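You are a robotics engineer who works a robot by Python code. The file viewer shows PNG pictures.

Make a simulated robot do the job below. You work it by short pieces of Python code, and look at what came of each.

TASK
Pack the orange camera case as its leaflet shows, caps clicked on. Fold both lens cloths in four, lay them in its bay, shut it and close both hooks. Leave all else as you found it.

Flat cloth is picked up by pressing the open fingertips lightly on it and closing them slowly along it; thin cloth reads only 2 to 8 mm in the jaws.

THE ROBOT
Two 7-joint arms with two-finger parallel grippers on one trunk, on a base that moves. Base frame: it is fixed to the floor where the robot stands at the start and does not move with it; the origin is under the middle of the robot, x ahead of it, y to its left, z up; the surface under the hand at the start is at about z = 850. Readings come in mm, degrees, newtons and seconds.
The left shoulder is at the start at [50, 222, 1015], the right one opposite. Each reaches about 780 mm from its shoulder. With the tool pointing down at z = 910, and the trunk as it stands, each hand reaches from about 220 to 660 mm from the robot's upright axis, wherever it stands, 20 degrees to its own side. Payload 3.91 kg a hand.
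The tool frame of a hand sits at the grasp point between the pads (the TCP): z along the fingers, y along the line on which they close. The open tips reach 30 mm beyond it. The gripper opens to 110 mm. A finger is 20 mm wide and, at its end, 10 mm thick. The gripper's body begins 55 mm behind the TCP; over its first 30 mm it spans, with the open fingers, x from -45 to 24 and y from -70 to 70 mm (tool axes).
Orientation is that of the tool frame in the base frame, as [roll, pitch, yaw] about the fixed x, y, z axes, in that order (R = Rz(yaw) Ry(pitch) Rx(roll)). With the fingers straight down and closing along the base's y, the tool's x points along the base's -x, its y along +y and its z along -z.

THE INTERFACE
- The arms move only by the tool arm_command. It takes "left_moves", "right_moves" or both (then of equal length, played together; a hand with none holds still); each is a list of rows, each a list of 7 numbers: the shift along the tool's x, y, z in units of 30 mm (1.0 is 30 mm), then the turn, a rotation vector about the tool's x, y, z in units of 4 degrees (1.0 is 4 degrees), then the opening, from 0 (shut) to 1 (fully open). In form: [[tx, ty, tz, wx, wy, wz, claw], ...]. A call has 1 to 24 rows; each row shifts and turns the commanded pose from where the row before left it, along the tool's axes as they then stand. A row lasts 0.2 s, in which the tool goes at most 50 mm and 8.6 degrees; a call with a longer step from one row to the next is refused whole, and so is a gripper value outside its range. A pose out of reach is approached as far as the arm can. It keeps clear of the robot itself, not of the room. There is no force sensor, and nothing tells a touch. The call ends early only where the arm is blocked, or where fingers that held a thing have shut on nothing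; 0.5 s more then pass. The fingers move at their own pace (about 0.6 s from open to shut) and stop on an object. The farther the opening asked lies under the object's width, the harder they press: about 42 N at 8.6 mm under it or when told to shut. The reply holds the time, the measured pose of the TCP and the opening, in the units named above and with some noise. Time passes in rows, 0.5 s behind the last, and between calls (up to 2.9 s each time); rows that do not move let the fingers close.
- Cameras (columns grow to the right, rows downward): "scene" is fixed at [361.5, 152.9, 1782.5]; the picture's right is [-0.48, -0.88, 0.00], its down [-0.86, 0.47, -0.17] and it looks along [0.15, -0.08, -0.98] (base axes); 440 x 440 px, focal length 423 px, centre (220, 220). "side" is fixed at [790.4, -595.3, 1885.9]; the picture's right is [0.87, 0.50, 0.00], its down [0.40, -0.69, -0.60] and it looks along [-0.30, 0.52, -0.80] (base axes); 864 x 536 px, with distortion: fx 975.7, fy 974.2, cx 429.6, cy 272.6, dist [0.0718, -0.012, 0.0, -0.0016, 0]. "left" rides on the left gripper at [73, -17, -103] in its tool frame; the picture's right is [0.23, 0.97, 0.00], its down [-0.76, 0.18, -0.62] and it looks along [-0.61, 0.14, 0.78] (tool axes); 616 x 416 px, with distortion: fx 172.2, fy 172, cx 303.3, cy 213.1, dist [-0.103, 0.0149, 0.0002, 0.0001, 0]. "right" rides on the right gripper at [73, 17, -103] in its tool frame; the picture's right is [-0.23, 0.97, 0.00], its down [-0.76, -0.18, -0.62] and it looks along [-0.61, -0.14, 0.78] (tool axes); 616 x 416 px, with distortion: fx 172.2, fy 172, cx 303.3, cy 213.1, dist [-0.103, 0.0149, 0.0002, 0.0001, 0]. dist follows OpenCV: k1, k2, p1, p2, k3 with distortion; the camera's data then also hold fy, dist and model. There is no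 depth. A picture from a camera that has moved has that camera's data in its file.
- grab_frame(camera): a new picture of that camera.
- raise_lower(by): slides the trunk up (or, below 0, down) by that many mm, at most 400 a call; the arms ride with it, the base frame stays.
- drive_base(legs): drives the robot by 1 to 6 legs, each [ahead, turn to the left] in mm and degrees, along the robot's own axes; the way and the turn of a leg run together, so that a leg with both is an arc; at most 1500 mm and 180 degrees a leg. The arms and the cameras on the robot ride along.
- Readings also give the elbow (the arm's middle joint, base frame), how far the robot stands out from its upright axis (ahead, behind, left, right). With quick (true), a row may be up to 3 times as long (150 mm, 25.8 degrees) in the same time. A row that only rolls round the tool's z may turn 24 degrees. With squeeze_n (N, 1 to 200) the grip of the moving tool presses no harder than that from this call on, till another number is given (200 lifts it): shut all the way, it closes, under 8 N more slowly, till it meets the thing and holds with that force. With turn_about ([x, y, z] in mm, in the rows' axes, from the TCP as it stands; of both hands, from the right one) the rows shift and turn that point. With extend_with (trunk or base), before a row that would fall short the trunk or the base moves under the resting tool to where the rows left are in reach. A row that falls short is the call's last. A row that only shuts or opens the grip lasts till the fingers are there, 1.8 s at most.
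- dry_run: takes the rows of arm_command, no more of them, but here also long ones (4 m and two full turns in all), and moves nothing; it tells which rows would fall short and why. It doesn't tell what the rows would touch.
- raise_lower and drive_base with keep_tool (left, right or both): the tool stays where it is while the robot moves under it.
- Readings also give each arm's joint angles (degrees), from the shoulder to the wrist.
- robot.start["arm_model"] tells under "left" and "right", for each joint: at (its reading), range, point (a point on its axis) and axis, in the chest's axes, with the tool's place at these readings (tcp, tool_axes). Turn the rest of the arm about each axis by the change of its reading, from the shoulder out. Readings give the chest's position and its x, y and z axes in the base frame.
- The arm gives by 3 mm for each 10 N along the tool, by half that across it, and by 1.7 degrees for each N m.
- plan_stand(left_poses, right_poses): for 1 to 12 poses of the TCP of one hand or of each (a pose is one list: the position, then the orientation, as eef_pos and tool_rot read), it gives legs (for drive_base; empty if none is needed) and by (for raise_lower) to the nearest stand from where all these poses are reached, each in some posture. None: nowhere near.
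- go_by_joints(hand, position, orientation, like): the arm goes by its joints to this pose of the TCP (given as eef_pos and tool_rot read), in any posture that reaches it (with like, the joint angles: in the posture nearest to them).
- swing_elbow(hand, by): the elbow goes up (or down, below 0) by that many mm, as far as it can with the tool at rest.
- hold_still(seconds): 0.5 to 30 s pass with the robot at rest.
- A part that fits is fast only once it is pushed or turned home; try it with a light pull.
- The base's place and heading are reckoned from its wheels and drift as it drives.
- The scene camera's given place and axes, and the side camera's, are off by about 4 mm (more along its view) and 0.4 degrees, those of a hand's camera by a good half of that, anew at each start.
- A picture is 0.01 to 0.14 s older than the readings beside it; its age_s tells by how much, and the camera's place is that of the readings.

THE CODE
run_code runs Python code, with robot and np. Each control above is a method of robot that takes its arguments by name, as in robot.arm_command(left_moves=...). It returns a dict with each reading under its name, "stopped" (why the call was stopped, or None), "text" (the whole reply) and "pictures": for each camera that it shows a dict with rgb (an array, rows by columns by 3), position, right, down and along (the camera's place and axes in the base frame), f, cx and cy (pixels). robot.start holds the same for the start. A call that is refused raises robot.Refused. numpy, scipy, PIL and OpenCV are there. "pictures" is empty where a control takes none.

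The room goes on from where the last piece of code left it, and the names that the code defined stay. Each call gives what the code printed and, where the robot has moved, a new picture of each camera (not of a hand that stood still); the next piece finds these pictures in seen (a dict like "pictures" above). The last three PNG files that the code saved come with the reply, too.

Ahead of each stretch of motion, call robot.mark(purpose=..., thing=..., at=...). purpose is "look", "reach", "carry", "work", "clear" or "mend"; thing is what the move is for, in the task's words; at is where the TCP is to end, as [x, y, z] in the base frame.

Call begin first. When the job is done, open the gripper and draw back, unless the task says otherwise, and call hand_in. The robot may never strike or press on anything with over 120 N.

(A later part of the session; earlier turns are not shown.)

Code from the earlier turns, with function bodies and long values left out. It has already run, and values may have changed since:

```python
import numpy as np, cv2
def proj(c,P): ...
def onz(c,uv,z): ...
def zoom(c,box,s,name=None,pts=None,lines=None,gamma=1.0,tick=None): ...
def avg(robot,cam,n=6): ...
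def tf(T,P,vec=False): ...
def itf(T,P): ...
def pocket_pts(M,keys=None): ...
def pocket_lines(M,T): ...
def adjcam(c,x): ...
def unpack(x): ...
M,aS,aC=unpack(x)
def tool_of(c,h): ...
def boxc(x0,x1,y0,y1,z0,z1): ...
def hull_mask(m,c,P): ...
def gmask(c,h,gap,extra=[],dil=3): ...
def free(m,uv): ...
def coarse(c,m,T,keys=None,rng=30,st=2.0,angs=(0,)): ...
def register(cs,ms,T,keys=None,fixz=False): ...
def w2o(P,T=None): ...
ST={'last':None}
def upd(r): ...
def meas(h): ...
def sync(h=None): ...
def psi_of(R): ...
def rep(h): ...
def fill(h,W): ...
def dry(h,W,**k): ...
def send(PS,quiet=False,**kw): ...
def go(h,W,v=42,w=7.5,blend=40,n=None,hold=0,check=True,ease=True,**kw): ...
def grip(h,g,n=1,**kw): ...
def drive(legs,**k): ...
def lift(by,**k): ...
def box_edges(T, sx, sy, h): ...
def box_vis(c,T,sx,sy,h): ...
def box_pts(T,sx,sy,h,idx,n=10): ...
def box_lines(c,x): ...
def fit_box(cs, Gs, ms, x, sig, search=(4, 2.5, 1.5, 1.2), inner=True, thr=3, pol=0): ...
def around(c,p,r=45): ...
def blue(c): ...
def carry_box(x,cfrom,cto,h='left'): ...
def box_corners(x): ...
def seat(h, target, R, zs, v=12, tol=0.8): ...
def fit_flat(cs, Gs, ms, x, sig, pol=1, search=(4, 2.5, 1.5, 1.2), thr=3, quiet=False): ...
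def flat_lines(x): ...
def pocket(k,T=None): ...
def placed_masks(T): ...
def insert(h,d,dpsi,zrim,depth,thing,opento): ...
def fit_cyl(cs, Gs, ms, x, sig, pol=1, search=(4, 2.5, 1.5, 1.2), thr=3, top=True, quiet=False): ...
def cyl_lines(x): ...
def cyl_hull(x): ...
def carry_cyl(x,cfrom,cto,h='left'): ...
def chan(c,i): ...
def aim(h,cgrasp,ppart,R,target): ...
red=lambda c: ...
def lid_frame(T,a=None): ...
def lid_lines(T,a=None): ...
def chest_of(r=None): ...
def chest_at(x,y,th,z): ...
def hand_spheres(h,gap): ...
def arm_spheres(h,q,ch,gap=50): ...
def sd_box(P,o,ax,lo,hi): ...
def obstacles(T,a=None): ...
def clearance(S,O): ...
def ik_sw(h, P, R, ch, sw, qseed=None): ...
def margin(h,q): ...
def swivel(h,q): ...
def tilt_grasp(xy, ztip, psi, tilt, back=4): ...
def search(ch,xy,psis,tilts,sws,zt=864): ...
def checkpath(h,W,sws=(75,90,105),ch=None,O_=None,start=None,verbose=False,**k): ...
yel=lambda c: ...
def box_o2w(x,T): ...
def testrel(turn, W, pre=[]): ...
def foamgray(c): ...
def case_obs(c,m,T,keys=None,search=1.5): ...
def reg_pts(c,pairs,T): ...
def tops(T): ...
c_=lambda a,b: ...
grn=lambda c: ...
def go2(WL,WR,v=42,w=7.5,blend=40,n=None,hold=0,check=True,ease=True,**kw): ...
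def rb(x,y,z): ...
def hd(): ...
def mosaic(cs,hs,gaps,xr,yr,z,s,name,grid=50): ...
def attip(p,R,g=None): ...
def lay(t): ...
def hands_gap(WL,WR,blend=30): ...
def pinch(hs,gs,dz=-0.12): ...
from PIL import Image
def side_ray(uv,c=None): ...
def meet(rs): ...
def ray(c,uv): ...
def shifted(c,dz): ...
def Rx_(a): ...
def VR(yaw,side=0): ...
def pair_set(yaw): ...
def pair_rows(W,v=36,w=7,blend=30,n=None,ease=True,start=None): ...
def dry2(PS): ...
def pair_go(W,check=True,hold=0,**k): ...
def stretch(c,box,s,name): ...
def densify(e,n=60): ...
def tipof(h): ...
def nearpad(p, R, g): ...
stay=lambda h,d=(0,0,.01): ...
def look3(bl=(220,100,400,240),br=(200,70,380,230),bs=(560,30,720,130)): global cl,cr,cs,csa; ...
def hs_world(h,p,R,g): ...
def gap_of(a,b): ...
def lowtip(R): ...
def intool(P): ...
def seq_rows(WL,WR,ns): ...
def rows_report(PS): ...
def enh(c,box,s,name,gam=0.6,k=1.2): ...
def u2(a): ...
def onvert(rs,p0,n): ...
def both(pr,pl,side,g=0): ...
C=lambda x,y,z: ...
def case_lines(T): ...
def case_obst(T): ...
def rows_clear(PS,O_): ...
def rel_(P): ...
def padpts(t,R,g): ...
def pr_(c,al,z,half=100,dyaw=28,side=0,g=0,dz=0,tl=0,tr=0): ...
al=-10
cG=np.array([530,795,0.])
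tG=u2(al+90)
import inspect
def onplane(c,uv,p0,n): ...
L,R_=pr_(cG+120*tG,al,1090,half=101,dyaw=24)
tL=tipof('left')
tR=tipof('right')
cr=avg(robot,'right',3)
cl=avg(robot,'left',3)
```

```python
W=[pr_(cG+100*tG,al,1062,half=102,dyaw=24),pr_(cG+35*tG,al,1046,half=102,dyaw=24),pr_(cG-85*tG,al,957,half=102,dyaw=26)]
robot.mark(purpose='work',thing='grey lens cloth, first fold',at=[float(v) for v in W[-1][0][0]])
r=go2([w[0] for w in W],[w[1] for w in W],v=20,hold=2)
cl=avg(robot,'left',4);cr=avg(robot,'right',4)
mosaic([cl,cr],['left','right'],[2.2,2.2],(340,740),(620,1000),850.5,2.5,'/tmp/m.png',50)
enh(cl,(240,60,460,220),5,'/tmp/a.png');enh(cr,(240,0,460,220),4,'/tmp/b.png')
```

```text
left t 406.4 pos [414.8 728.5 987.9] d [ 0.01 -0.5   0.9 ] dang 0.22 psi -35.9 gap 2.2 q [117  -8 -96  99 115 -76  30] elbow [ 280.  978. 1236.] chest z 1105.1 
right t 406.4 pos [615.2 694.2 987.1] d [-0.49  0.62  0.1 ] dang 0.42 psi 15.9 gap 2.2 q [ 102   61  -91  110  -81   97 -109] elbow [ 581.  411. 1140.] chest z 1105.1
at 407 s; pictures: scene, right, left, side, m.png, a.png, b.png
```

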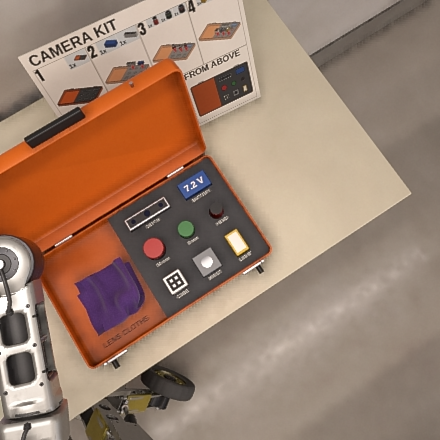

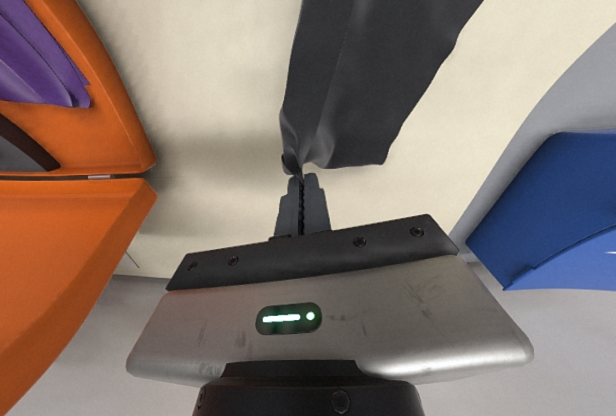

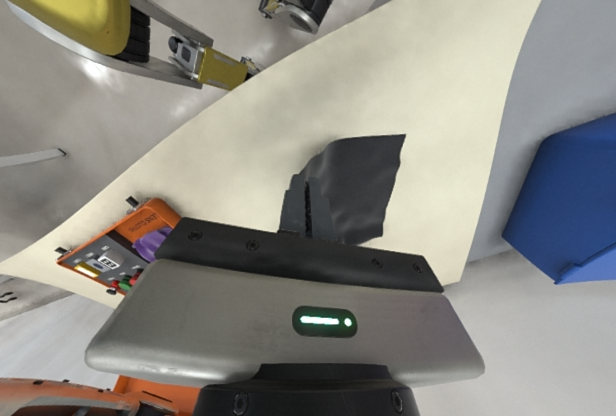

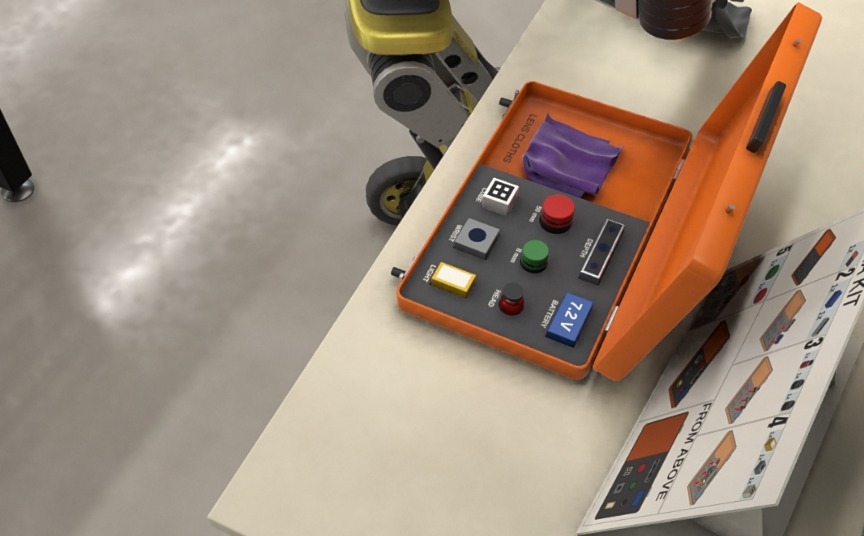

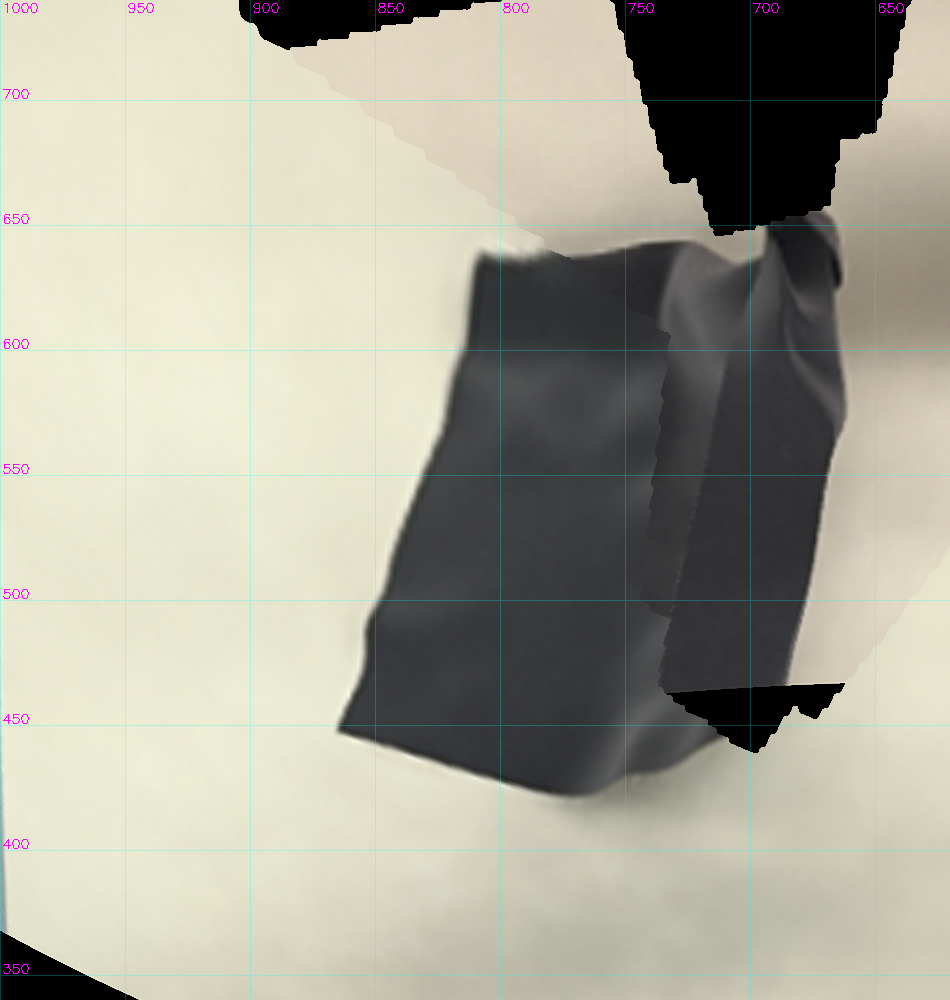

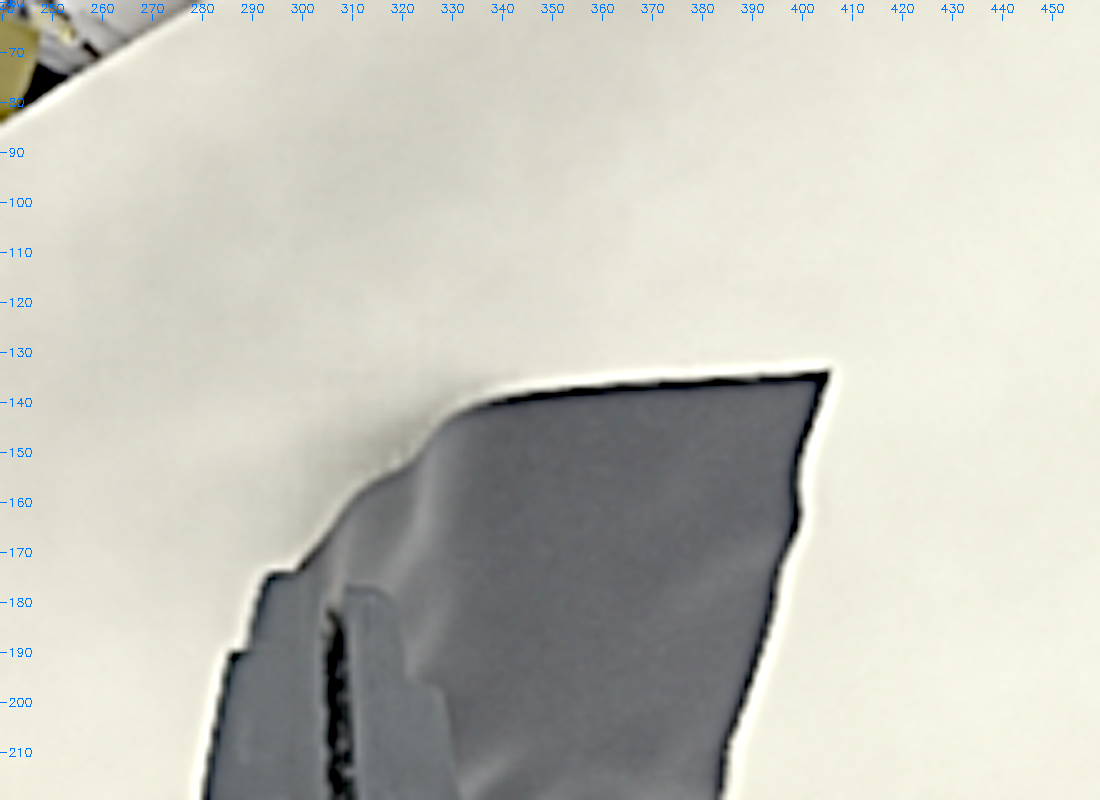

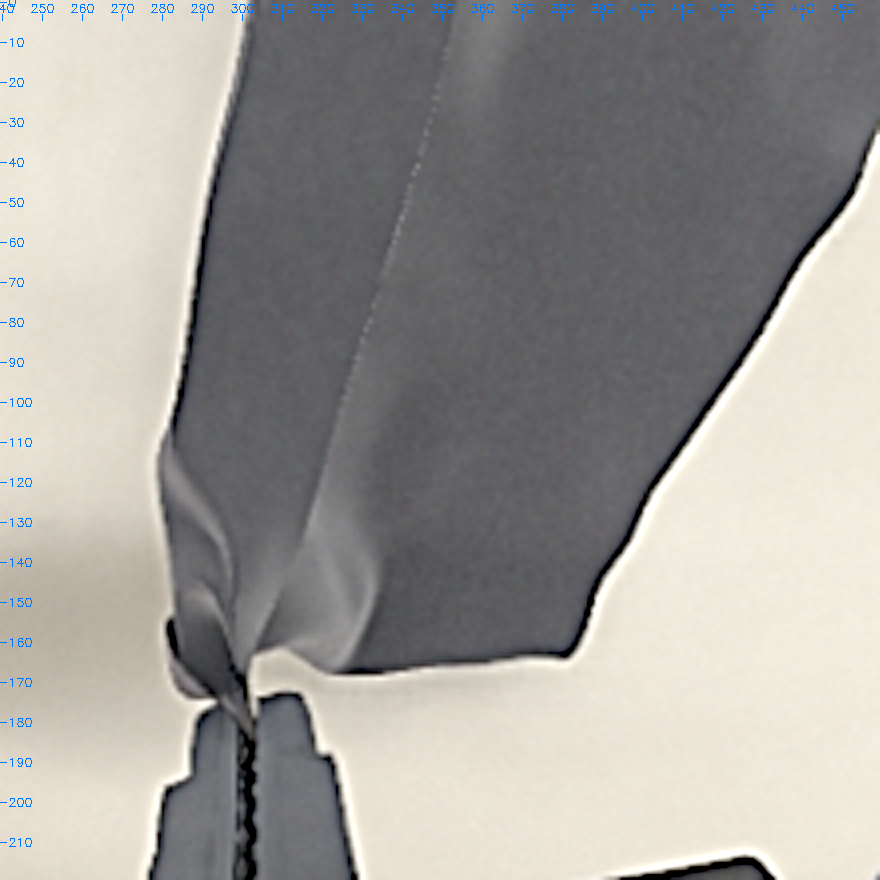

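```python
A=onz(cl,(405,134),850.5);B1=onz(cr,(382,163),850.5);print(A,B1)
ks=[k for k,v in globals().items() if isinstance(v,(np.ndarray,list)) and np.size(np.array(v,dtype=object))<=12 and ('G' in k or 'g' in k[:1])]
for k in ks:
    try: print(k,np.round(np.array(globals()[k],float),1).tolist())
    except Exception as e: pass
mosaic([cr],['right'],[2.2],(440,700),(640,900),850.5,3.5,'/tmp/m.png',50)
mosaic([cl],['left'],[2.2],(400,700),(640,900),850.5,3.2,'/tmp/m2.png',50)
```

```text
[447.78 864.45 850.5 ] [629.65 811.97 850.5 ]
Traceback (most recent call last):
  File "code158", line 2, in <module>
    ks=[k for k,v in globals().items() if isinstance(v,(np.ndarray,list)) and np.size(np.array(v,dtype=object))<=12 and ('G' in k or 'g' in k[:1])]
                                                                                      ~~~~~~~~^^^^^^^^^^^^^^^^
ValueError: could not broadcast input array from shape (440,2) into shape (440,)
at 407 s; pictures: none, as the robot has not moved
```

```python
mosaic([cr],['right'],[2.2],(440,700),(640,900),850.5,3.5,'/tmp/m.png',50)
mosaic([cl],['left'],[2.2],(400,700),(640,900),850.5,3.2,'/tmp/m2.png',50)
enh(cl,(320,190,420,260),10,'/tmp/a.png')
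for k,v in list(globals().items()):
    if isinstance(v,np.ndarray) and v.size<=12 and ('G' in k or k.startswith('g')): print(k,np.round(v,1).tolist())
```

```text
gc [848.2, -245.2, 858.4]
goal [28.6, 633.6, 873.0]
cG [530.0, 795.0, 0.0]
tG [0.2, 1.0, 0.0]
at 407 s; pictures: m.png, m2.png, a.png
```

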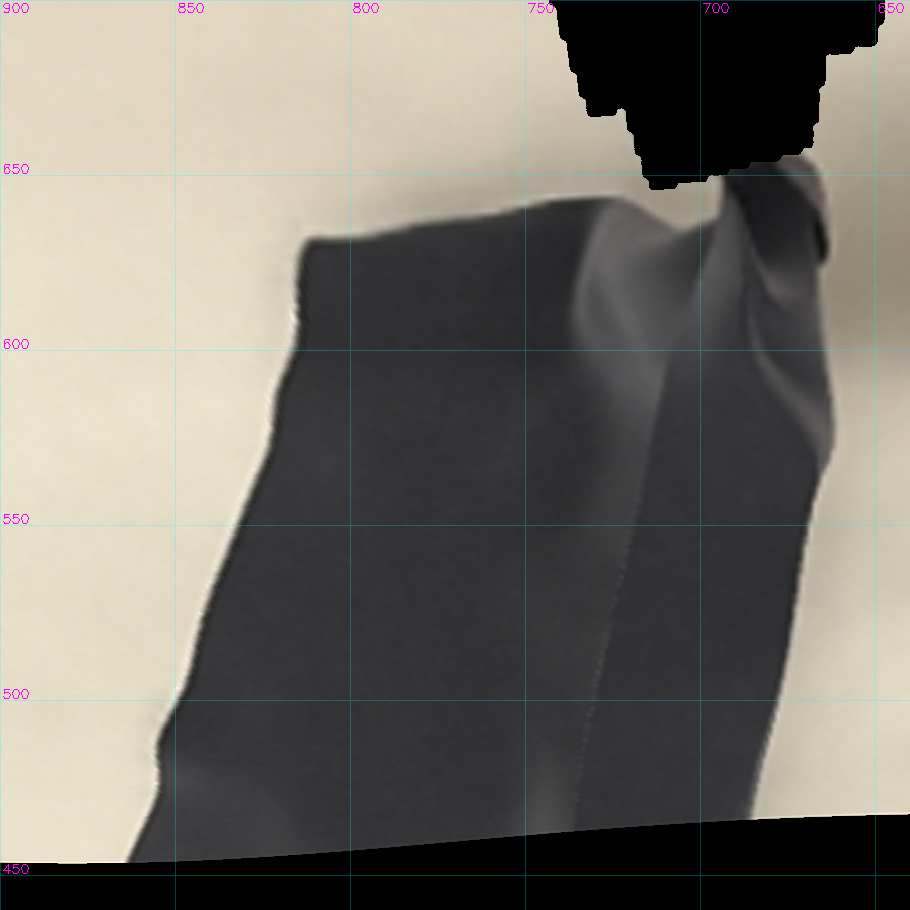

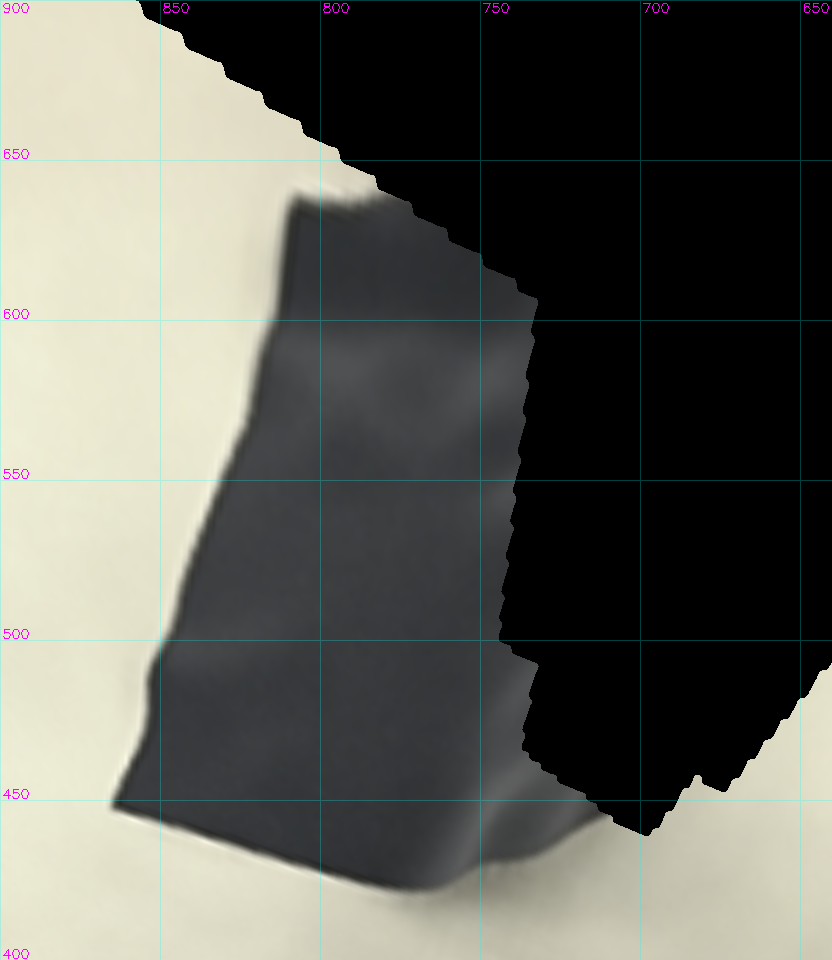

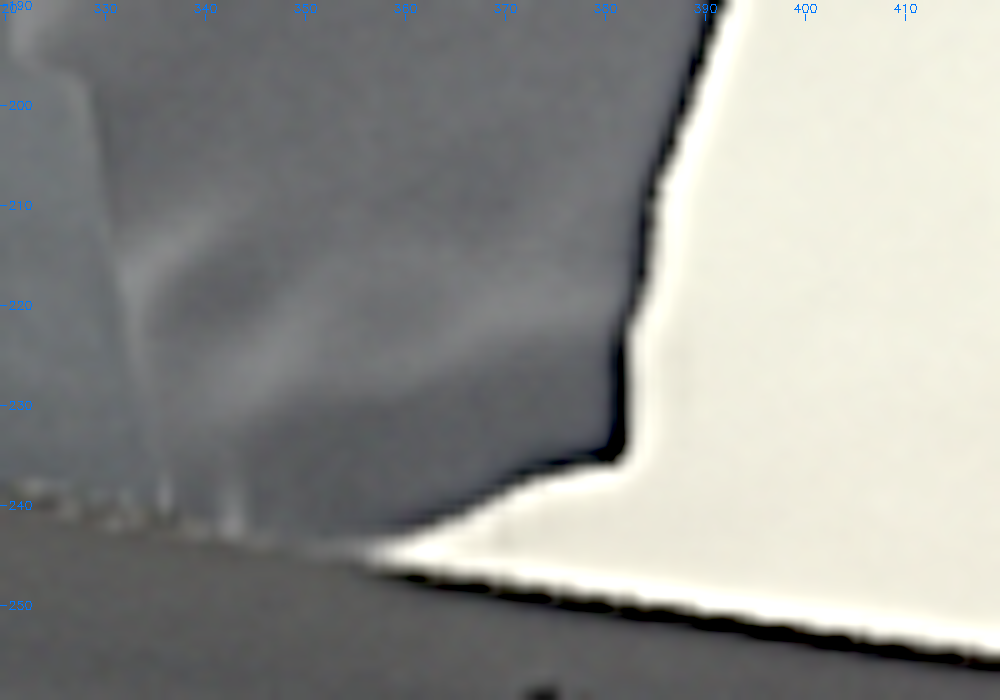

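```python
cr=avg(robot,'right',10);cl=avg(robot,'left',10);cs=avg(robot,'side',6)
def enh2(c,box,s,name,lo,hi):
    im=c['rgb'][box[1]:box[3],box[0]:box[2]].astype(np.float32).mean(2)
    im=cv2.resize(im,None,fx=s,fy=s,interpolation=cv2.INTER_CUBIC)
    im=np.clip((im-lo)/(hi-lo)*255,0,255).astype(np.uint8);im=np.dstack([im]*3).copy()
    for x in range(-(-box[0]//10)*10,box[2],10): cv2.putText(im,str(x),(int((x-box[0]+.5)*s)-12,12),0,0.4,(0,120,255),1)
    for y in range(-(-box[1]//10)*10,box[3],10): cv2.putText(im,str(y),(8,int((y-box[1]+.5)*s)+4),0,0.4,(0,120,255),1)
    Image.fromarray(im).save(name)
enh2(cr,(270,60,450,190),6,'/tmp/a.png',35,85)
enh2(cl,(310,120,420,255),8,'/tmp/b.png',40,100)
enh(cs,(680,0,780,60),10,'/tmp/c.png')
print(meet([ray(cl,(381,235)),ray(cr,(382,163))]))
```

```text
(array([626. , 806.5, 858.9]), [1.2, 1.2])
at 407 s; pictures: a.png, b.png, c.png
```

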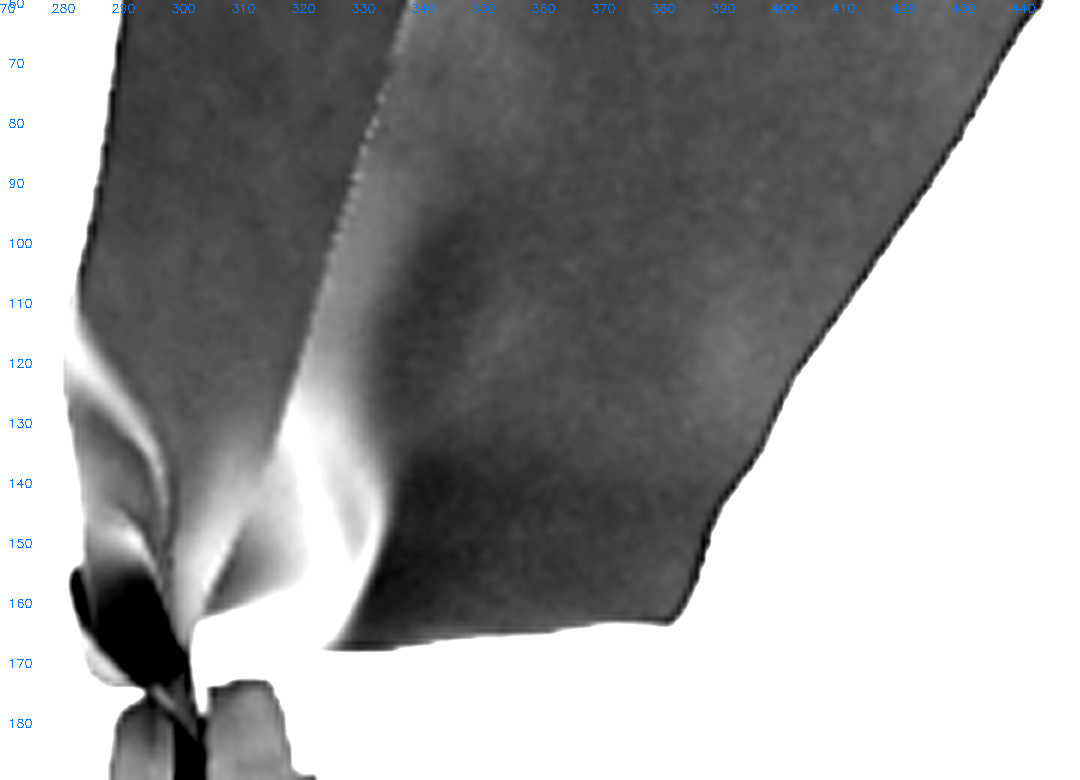

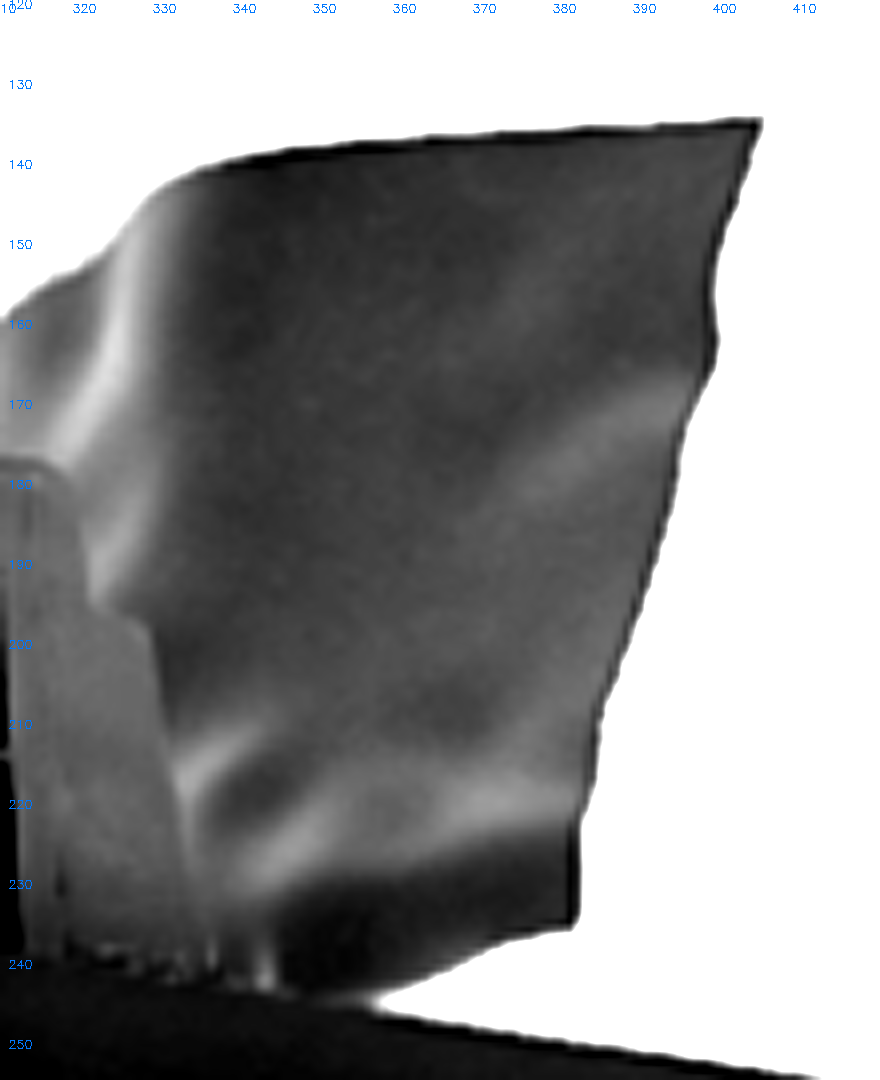

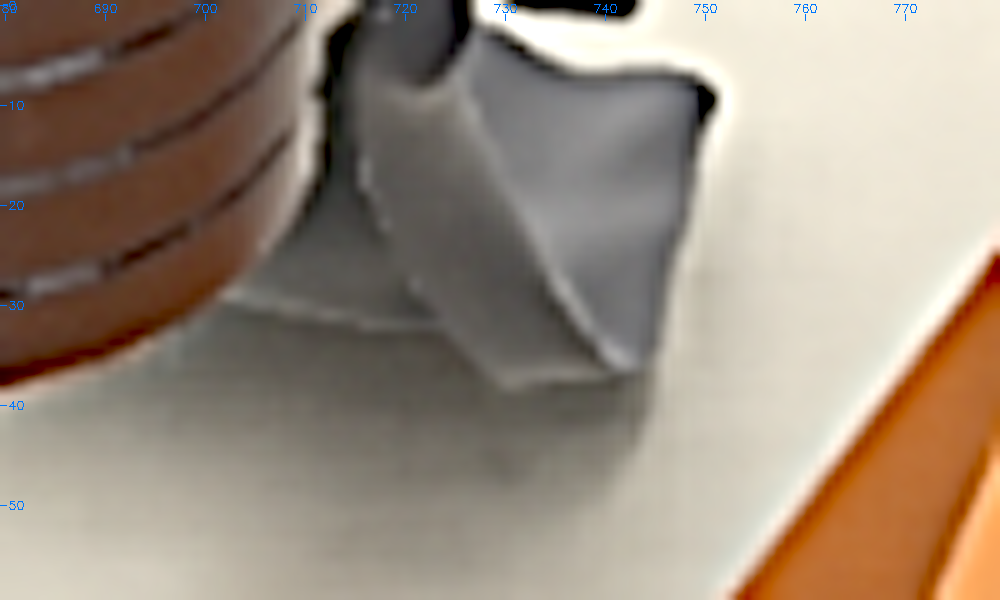

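```python
def onz_ray(rr,z):
    o,d=rr;return o+d*(z-o[2])/d[2]
csa=adjcam(cs,aS)
for uv in [(750,8),(743,37),(730,37),(724,32),(702,29),(727,3),(720,8),(716,15)]:
    print(uv,[np.round(onz_ray(side_ray(uv),z)) for z in (852,870,900,930)])
print(tipof('right'),tipof('left'))
print(ST['last']['text'][:900])
```

```text
(750, 8) [array([624., 830., 852.]), array([627., 806., 870.]), array([632., 764., 900.]), array([637., 723., 930.])]
(743, 37) [array([637., 754., 852.]), array([640., 731., 870.]), array([644., 692., 900.]), array([649., 652., 930.])]
(730, 37) [array([619., 745., 852.]), array([622., 721., 870.]), array([627., 682., 900.]), array([632., 643., 930.])]
(724, 32) [array([606., 752., 852.]), array([609., 728., 870.]), array([615., 689., 900.]), array([620., 650., 930.])]
(702, 29) [array([572., 742., 852.]), array([576., 719., 870.]), array([583., 680., 900.]), array([589., 641., 930.])]
(727, 3) [array([586., 825., 852.]), array([590., 801., 870.]), array([596., 759., 900.]), array([602., 718., 930.])]
(720, 8) [array([580., 807., 852.]), array([584., 783., 870.]), array([590., 742., 900.]), array([597., 701., 930.])]
(716, 15) [array([581., 787., 852.]), array([584., 763., 870.]), array([591., 723., 900.]), array([597., 683., 930.])]
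[615.69 693.58 957.  ] [414.79 729.   957.  ]
time: 406.4
left_eef_pos: [414.8, 728.5, 987.9]
left_tool_rot: [180.0, 0.2, 144.1]
left_finger_gap: 2.2
left_joint angles: [117.0, -8.0, -96.3, 99.1, 115.4, -76.5, 29.5]
left_elbow: [280.0, 978.0, 1236.0]
right_eef_pos: [615.2, 694.2, 987.1]
right_tool_rot: [-179.9, -0.4, -164.1]
right_finger_gap: 2.2
right_joint angles: [102.5, 60.9, -91.4, 110.1, -80.6, 97.1, -109.0]
right_elbow: [581.0, 411.0, 1140.0]
left joints allow a turn about the tool's z of: [200.0, -160.0]
right joints allow a turn about the tool's z of: [280.0, -60.0]
trunk travel left (down, up): [-348.0, 135.0]
robot x, y, heading: [129.0, 665.1, 37.2]
stands out: [460.0, 290.0, 290.0, 540.0]
chest position: [129.5, 661.8, 1105.1]
chest axes: [[0.7974, 0.6035, 0.0], [-0.6035, 0.7974, 0.0], [0.0, 0.0, 1.0]]
at 407 s; pictures: none, as the robot has not moved
```

```python
sG=u2(al)
def pr2(c,al,z,half=100,dl=26,dr=26,side=0,g=0):
    a=pr_(c,al,z,half=half,dyaw=dl,side=side,g=g)[0];b=pr_(c,al,z,half=half,dyaw=dr,side=side,g=g)[1];return a,b
for side in (0,-15,-25):
    W=[pr2(cG-20*tG+5*sG,al,1035,101,28,36,side/2),pr2(cG+85*tG+20*sG,al,1090,100,30,45,side)]
    PS=seq_rows([w[0] for w in W],[w[1] for w in W],[6,6]);print(side,dry2(PS)[:300],hands_gap([w[0] for w in W],[w[1] for w in W]))
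    W+=[pr2(cG+70*tG+10*sG,al,1050,100,30,45,side),pr2(cG+40*tG-35*sG,al,1040,100,30,45,side),pr2(cG-85*tG-25*sG,al,957,100,30,45,side)]
    PS=seq_rows([w[0] for w in W],[w[1] for w in W],[4,4,4,4,6]);print(side,dry2(PS)[:300])
```

```text
0 every row is in reach [59. 59. 59. 59. 60. 60. 60. 61. 61. 61. 62. 62. 62. 63. 63. 64. 64. 64. 65. 65. 65. 66. 66. 67. 67. 68. 68. 68. 69. 69.]
0 every row is in reach
-15 every row is in reach [59. 59. 59. 59. 59. 60. 60. 60. 61. 61. 61. 62. 62. 63. 63. 63. 64. 64. 64. 65. 65. 66. 66. 66. 67. 67. 68. 68. 69. 69.]
-15 every row is in reach
-25 every row is in reach [59. 59. 59. 59. 59. 59. 60. 60. 60. 61. 61. 62. 62. 62. 63. 63. 64. 64. 64. 65. 65. 65. 66. 66. 67. 67. 68. 68. 69. 69.]
-25 every row is in reach
at 407 s; pictures: scene, side
```

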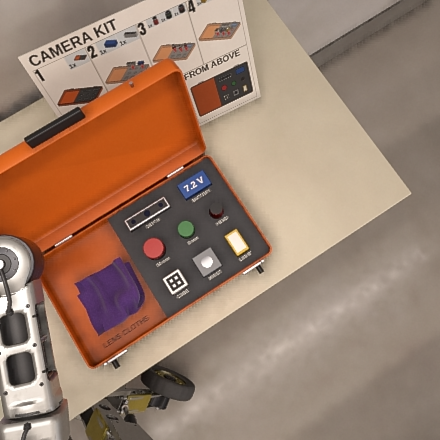

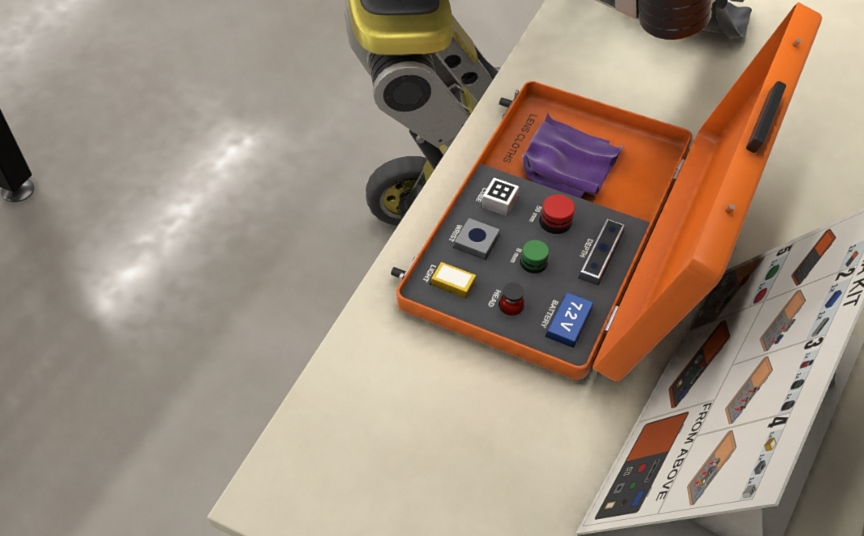

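```python
W=[pr2(cG-25*tG+5*sG,al,1035,101,28,36,-10),pr2(cG+75*tG+20*sG,al,1088,100.5,30,45,-22)]
robot.mark(purpose='mend',thing='grey lens cloth, open the tucked side edge',at=[float(v) for v in W[-1][1][0]])
r=go2([w[0] for w in W],[w[1] for w in W],v=22,hold=4)
cl=avg(robot,'left',4);cr=avg(robot,'right',4)
enh(cl,(220,60,400,220),5,'/tmp/a.png');enh(cr,(220,0,460,220),4,'/tmp/b.png')
```

```text
left t 409.9 pos [ 461.5  872.1 1116.9] d [-0.3   0.33  1.08] dang 0.21 psi -41.8 gap 2.2 q [ 130    0  -98   85  112 -100    3] elbow [ 232.  992. 1293.] chest z 1105.3 
right t 409.9 pos [ 659.7  837.1 1116.1] d [-0.04  0.23  0.28] dang 0.25 psi 36.9 gap 2.2 q [ 108   41  -82   83  -79   90 -133] elbow [ 591.  506. 1183.] chest z 1105.3
at 412 s; pictures: scene, right, left, side, a.png, b.png
```

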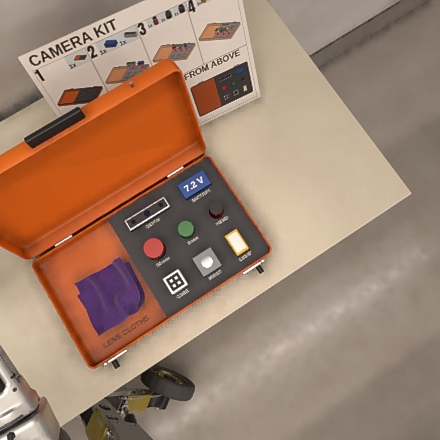

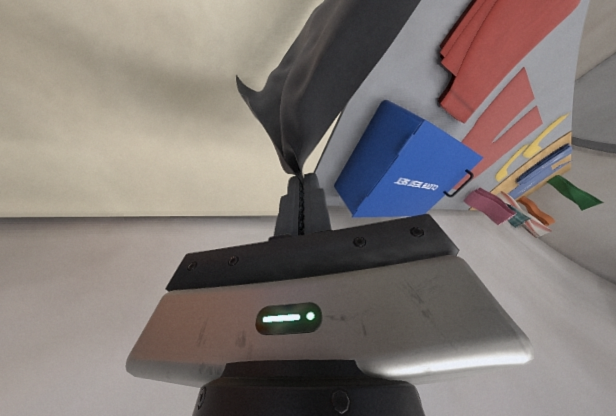

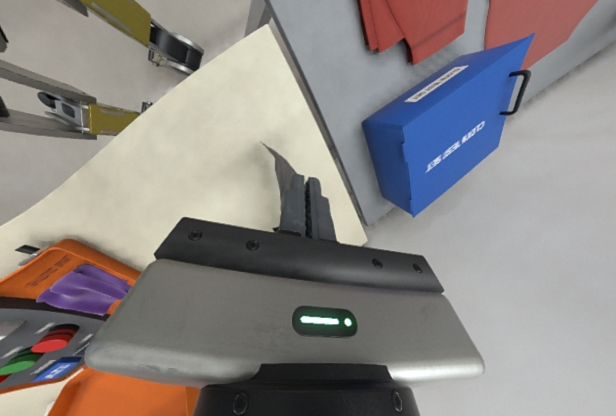

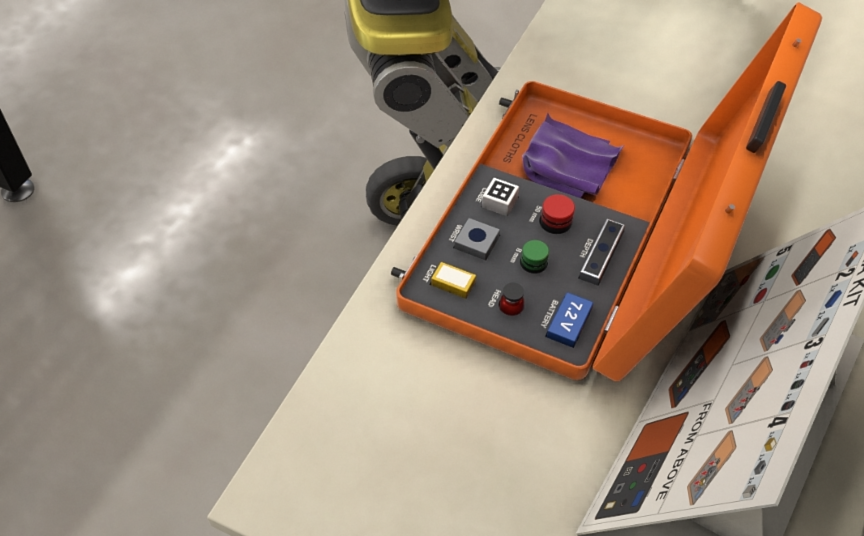

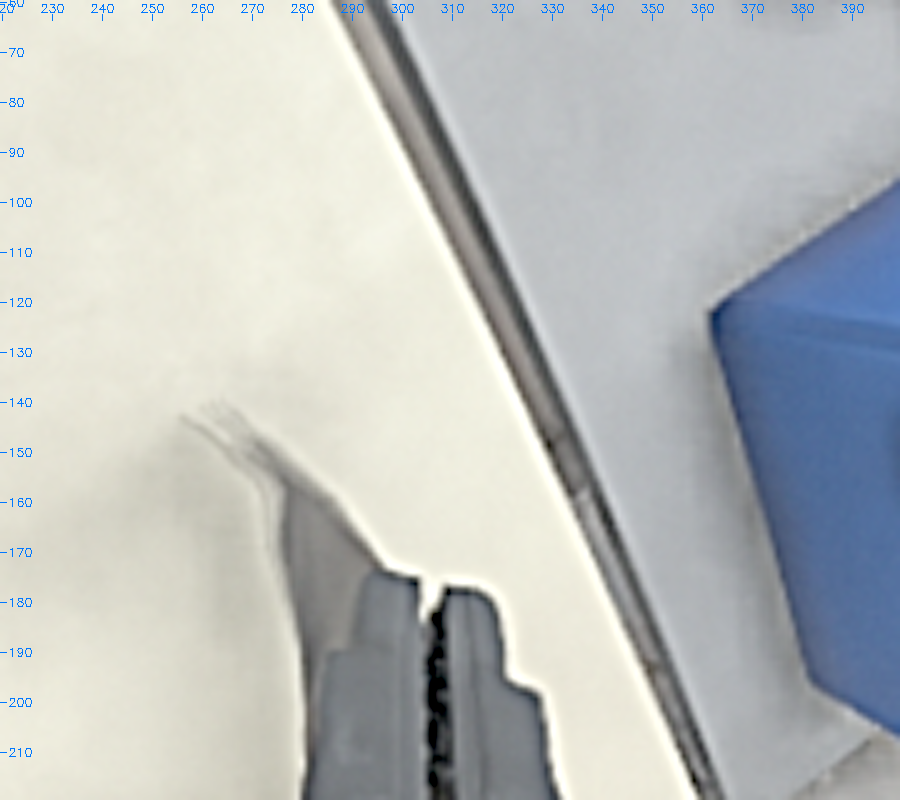

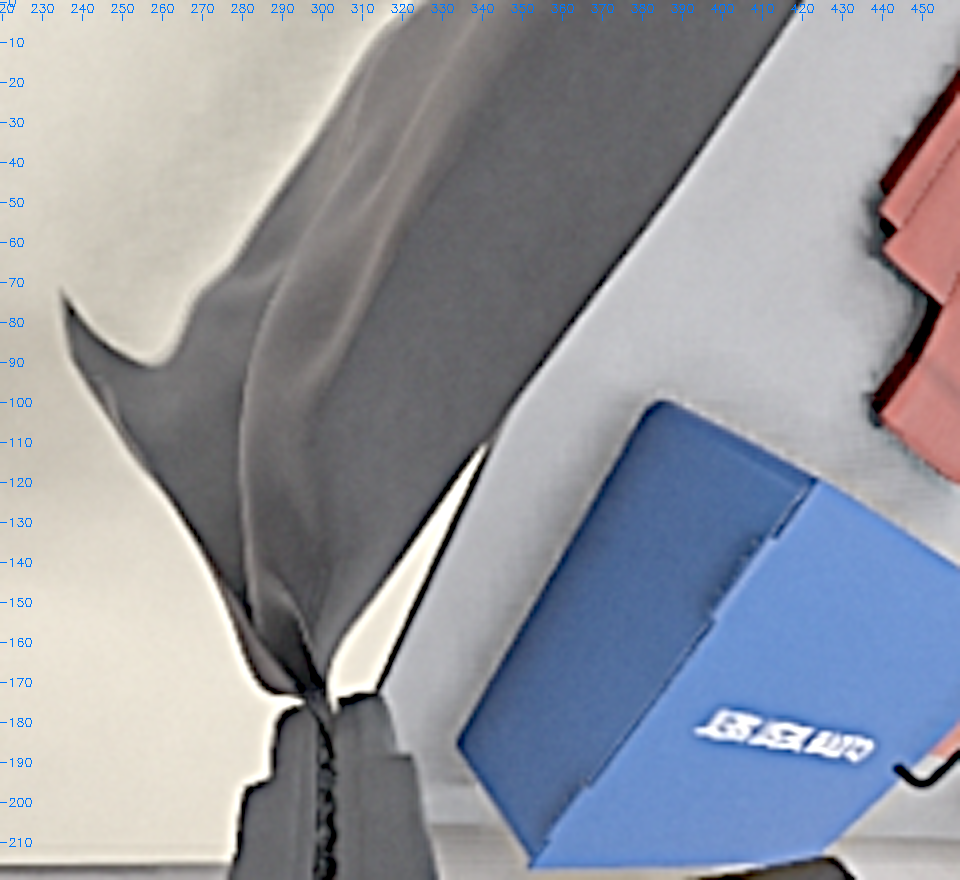

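```python
def st(p): d=np.array(p)-cG;return np.round([d@sG,d@tG,p[2]],0)
cr=avg(robot,'right',1);cl=avg(robot,'left',1)
enh(cr,(220,0,360,180),6,'/tmp/b.png');enh(cl,(230,110,330,210),8,'/tmp/a.png')
for z in (870,880,890):
    print(z,[st(onz(cr,uv,z)).tolist() for uv in [(235,72),(248,87),(260,90),(269,75),(280,63),(295,40),(310,14),(325,0)]], st(onz(cl,(260,141),z)))
print(st(tipof('left')),st(tipof('right')))
```

```text
870 [[94.0, 17.0, 870.0], [104.0, 42.0, 870.0], [100.0, 60.0, 870.0], [73.0, 64.0, 870.0], [51.0, 71.0, 870.0], [13.0, 77.0, 870.0], [-24.0, 79.0, 870.0], [-48.0, 89.0, 870.0]] [-90.  74. 870.]
880 [[93.0, 16.0, 880.0], [103.0, 40.0, 880.0], [98.0, 58.0, 880.0], [73.0, 62.0, 880.0], [51.0, 69.0, 880.0], [15.0, 74.0, 880.0], [-21.0, 76.0, 880.0], [-45.0, 86.0, 880.0]] [-92.  73. 880.]
890 [[92.0, 15.0, 890.0], [101.0, 39.0, 890.0], [97.0, 56.0, 890.0], [72.0, 59.0, 890.0], [51.0, 66.0, 890.0], [16.0, 71.0, 890.0], [-19.0, 74.0, 890.0], [-42.0, 83.0, 890.0]] [-94.  72. 890.]
[ -81.   75. 1088.] [ 120.   75. 1088.]
at 412 s; pictures: b.png, a.png
```

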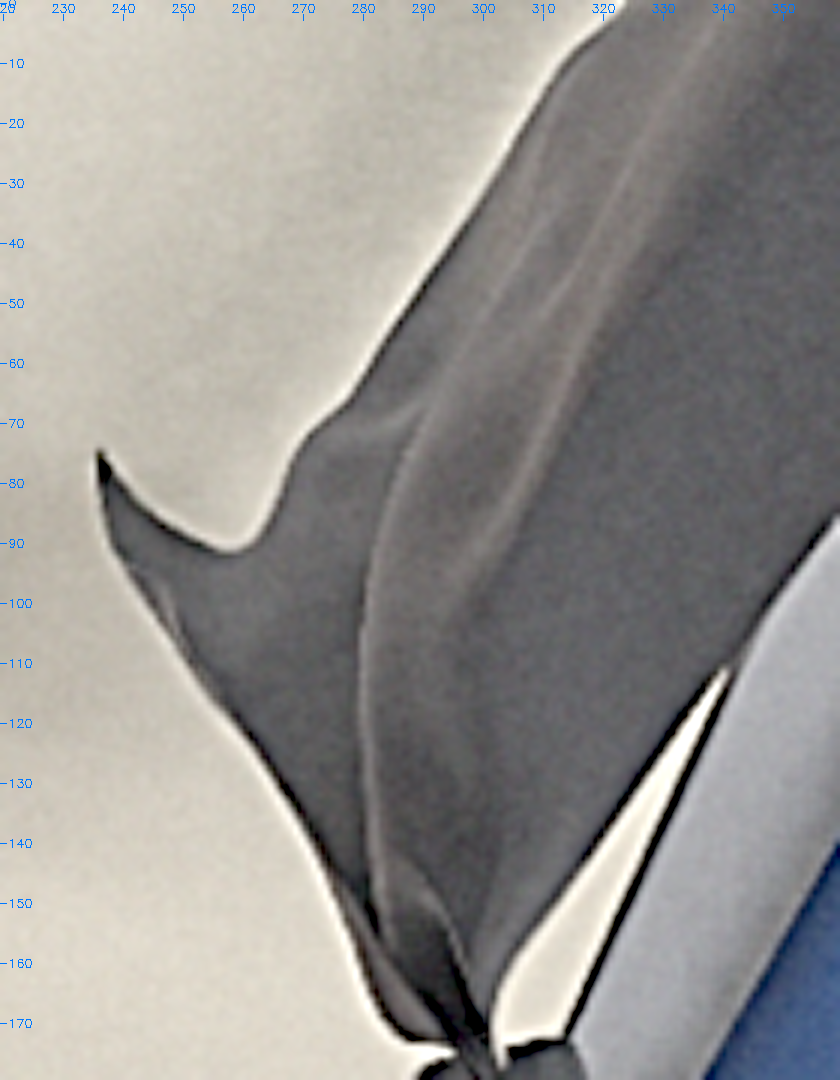

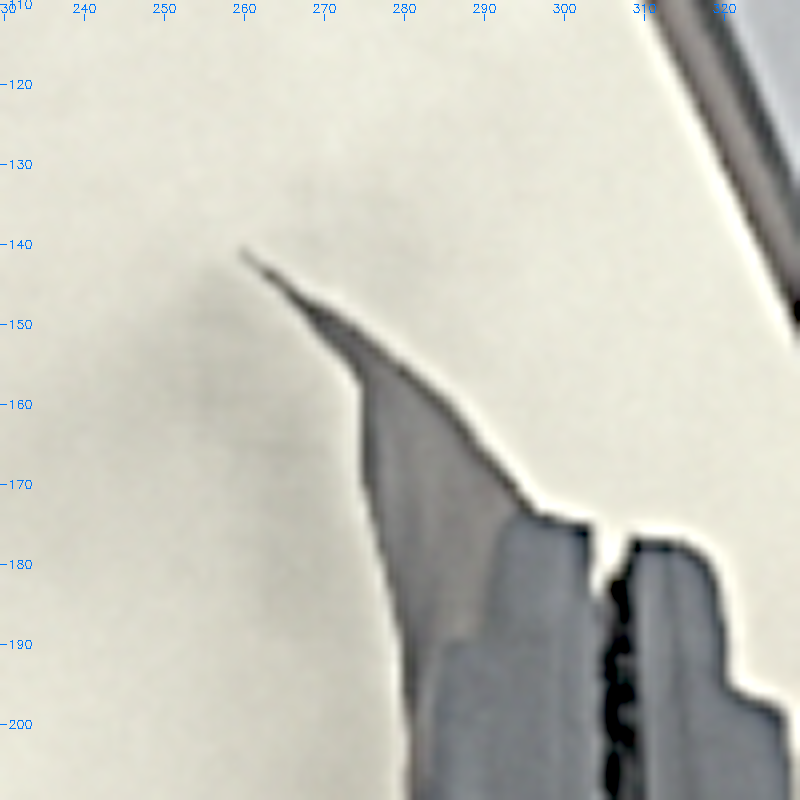

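```python
W=[pr2(cG+80*tG+35*sG,al,1068,101,28,38,-20),pr2(cG+80*tG+25*sG,al,1054,101.5,28,36,-20),pr2(cG+70*tG-45*sG,al,1047,102,26,30,-18)]
robot.mark(purpose='mend',thing='grey lens cloth, spread the curled corner',at=[float(v) for v in W[-1][1][0]])
r=go2([w[0] for w in W],[w[1] for w in W],v=14,blend=12,hold=1)
cl=avg(robot,'left',3);cr=avg(robot,'right',3)
enh(cl,(220,60,400,220),5,'/tmp/a.png');enh(cr,(200,0,420,220),4,'/tmp/b.png')
```

```text
left t 414.7 pos [ 395.4  880.4 1076.3] d [-0.38  0.07  0.77] dang 0.12 psi -37.2 gap 2.2 q [128  11 -97 106 114 -94  17] elbow [ 198. 1040. 1289.] chest z 1106.2 
right t 414.7 pos [ 595.9  845.  1075.7] d [-0.78  0.09  0.17] dang 0.16 psi 21.3 gap 2.2 q [ 108   41  -85   96  -79   87 -105] elbow [ 592.  509. 1180.] chest z 1106.2
at 415 s; pictures: scene, right, left, side, a.png, b.png
```

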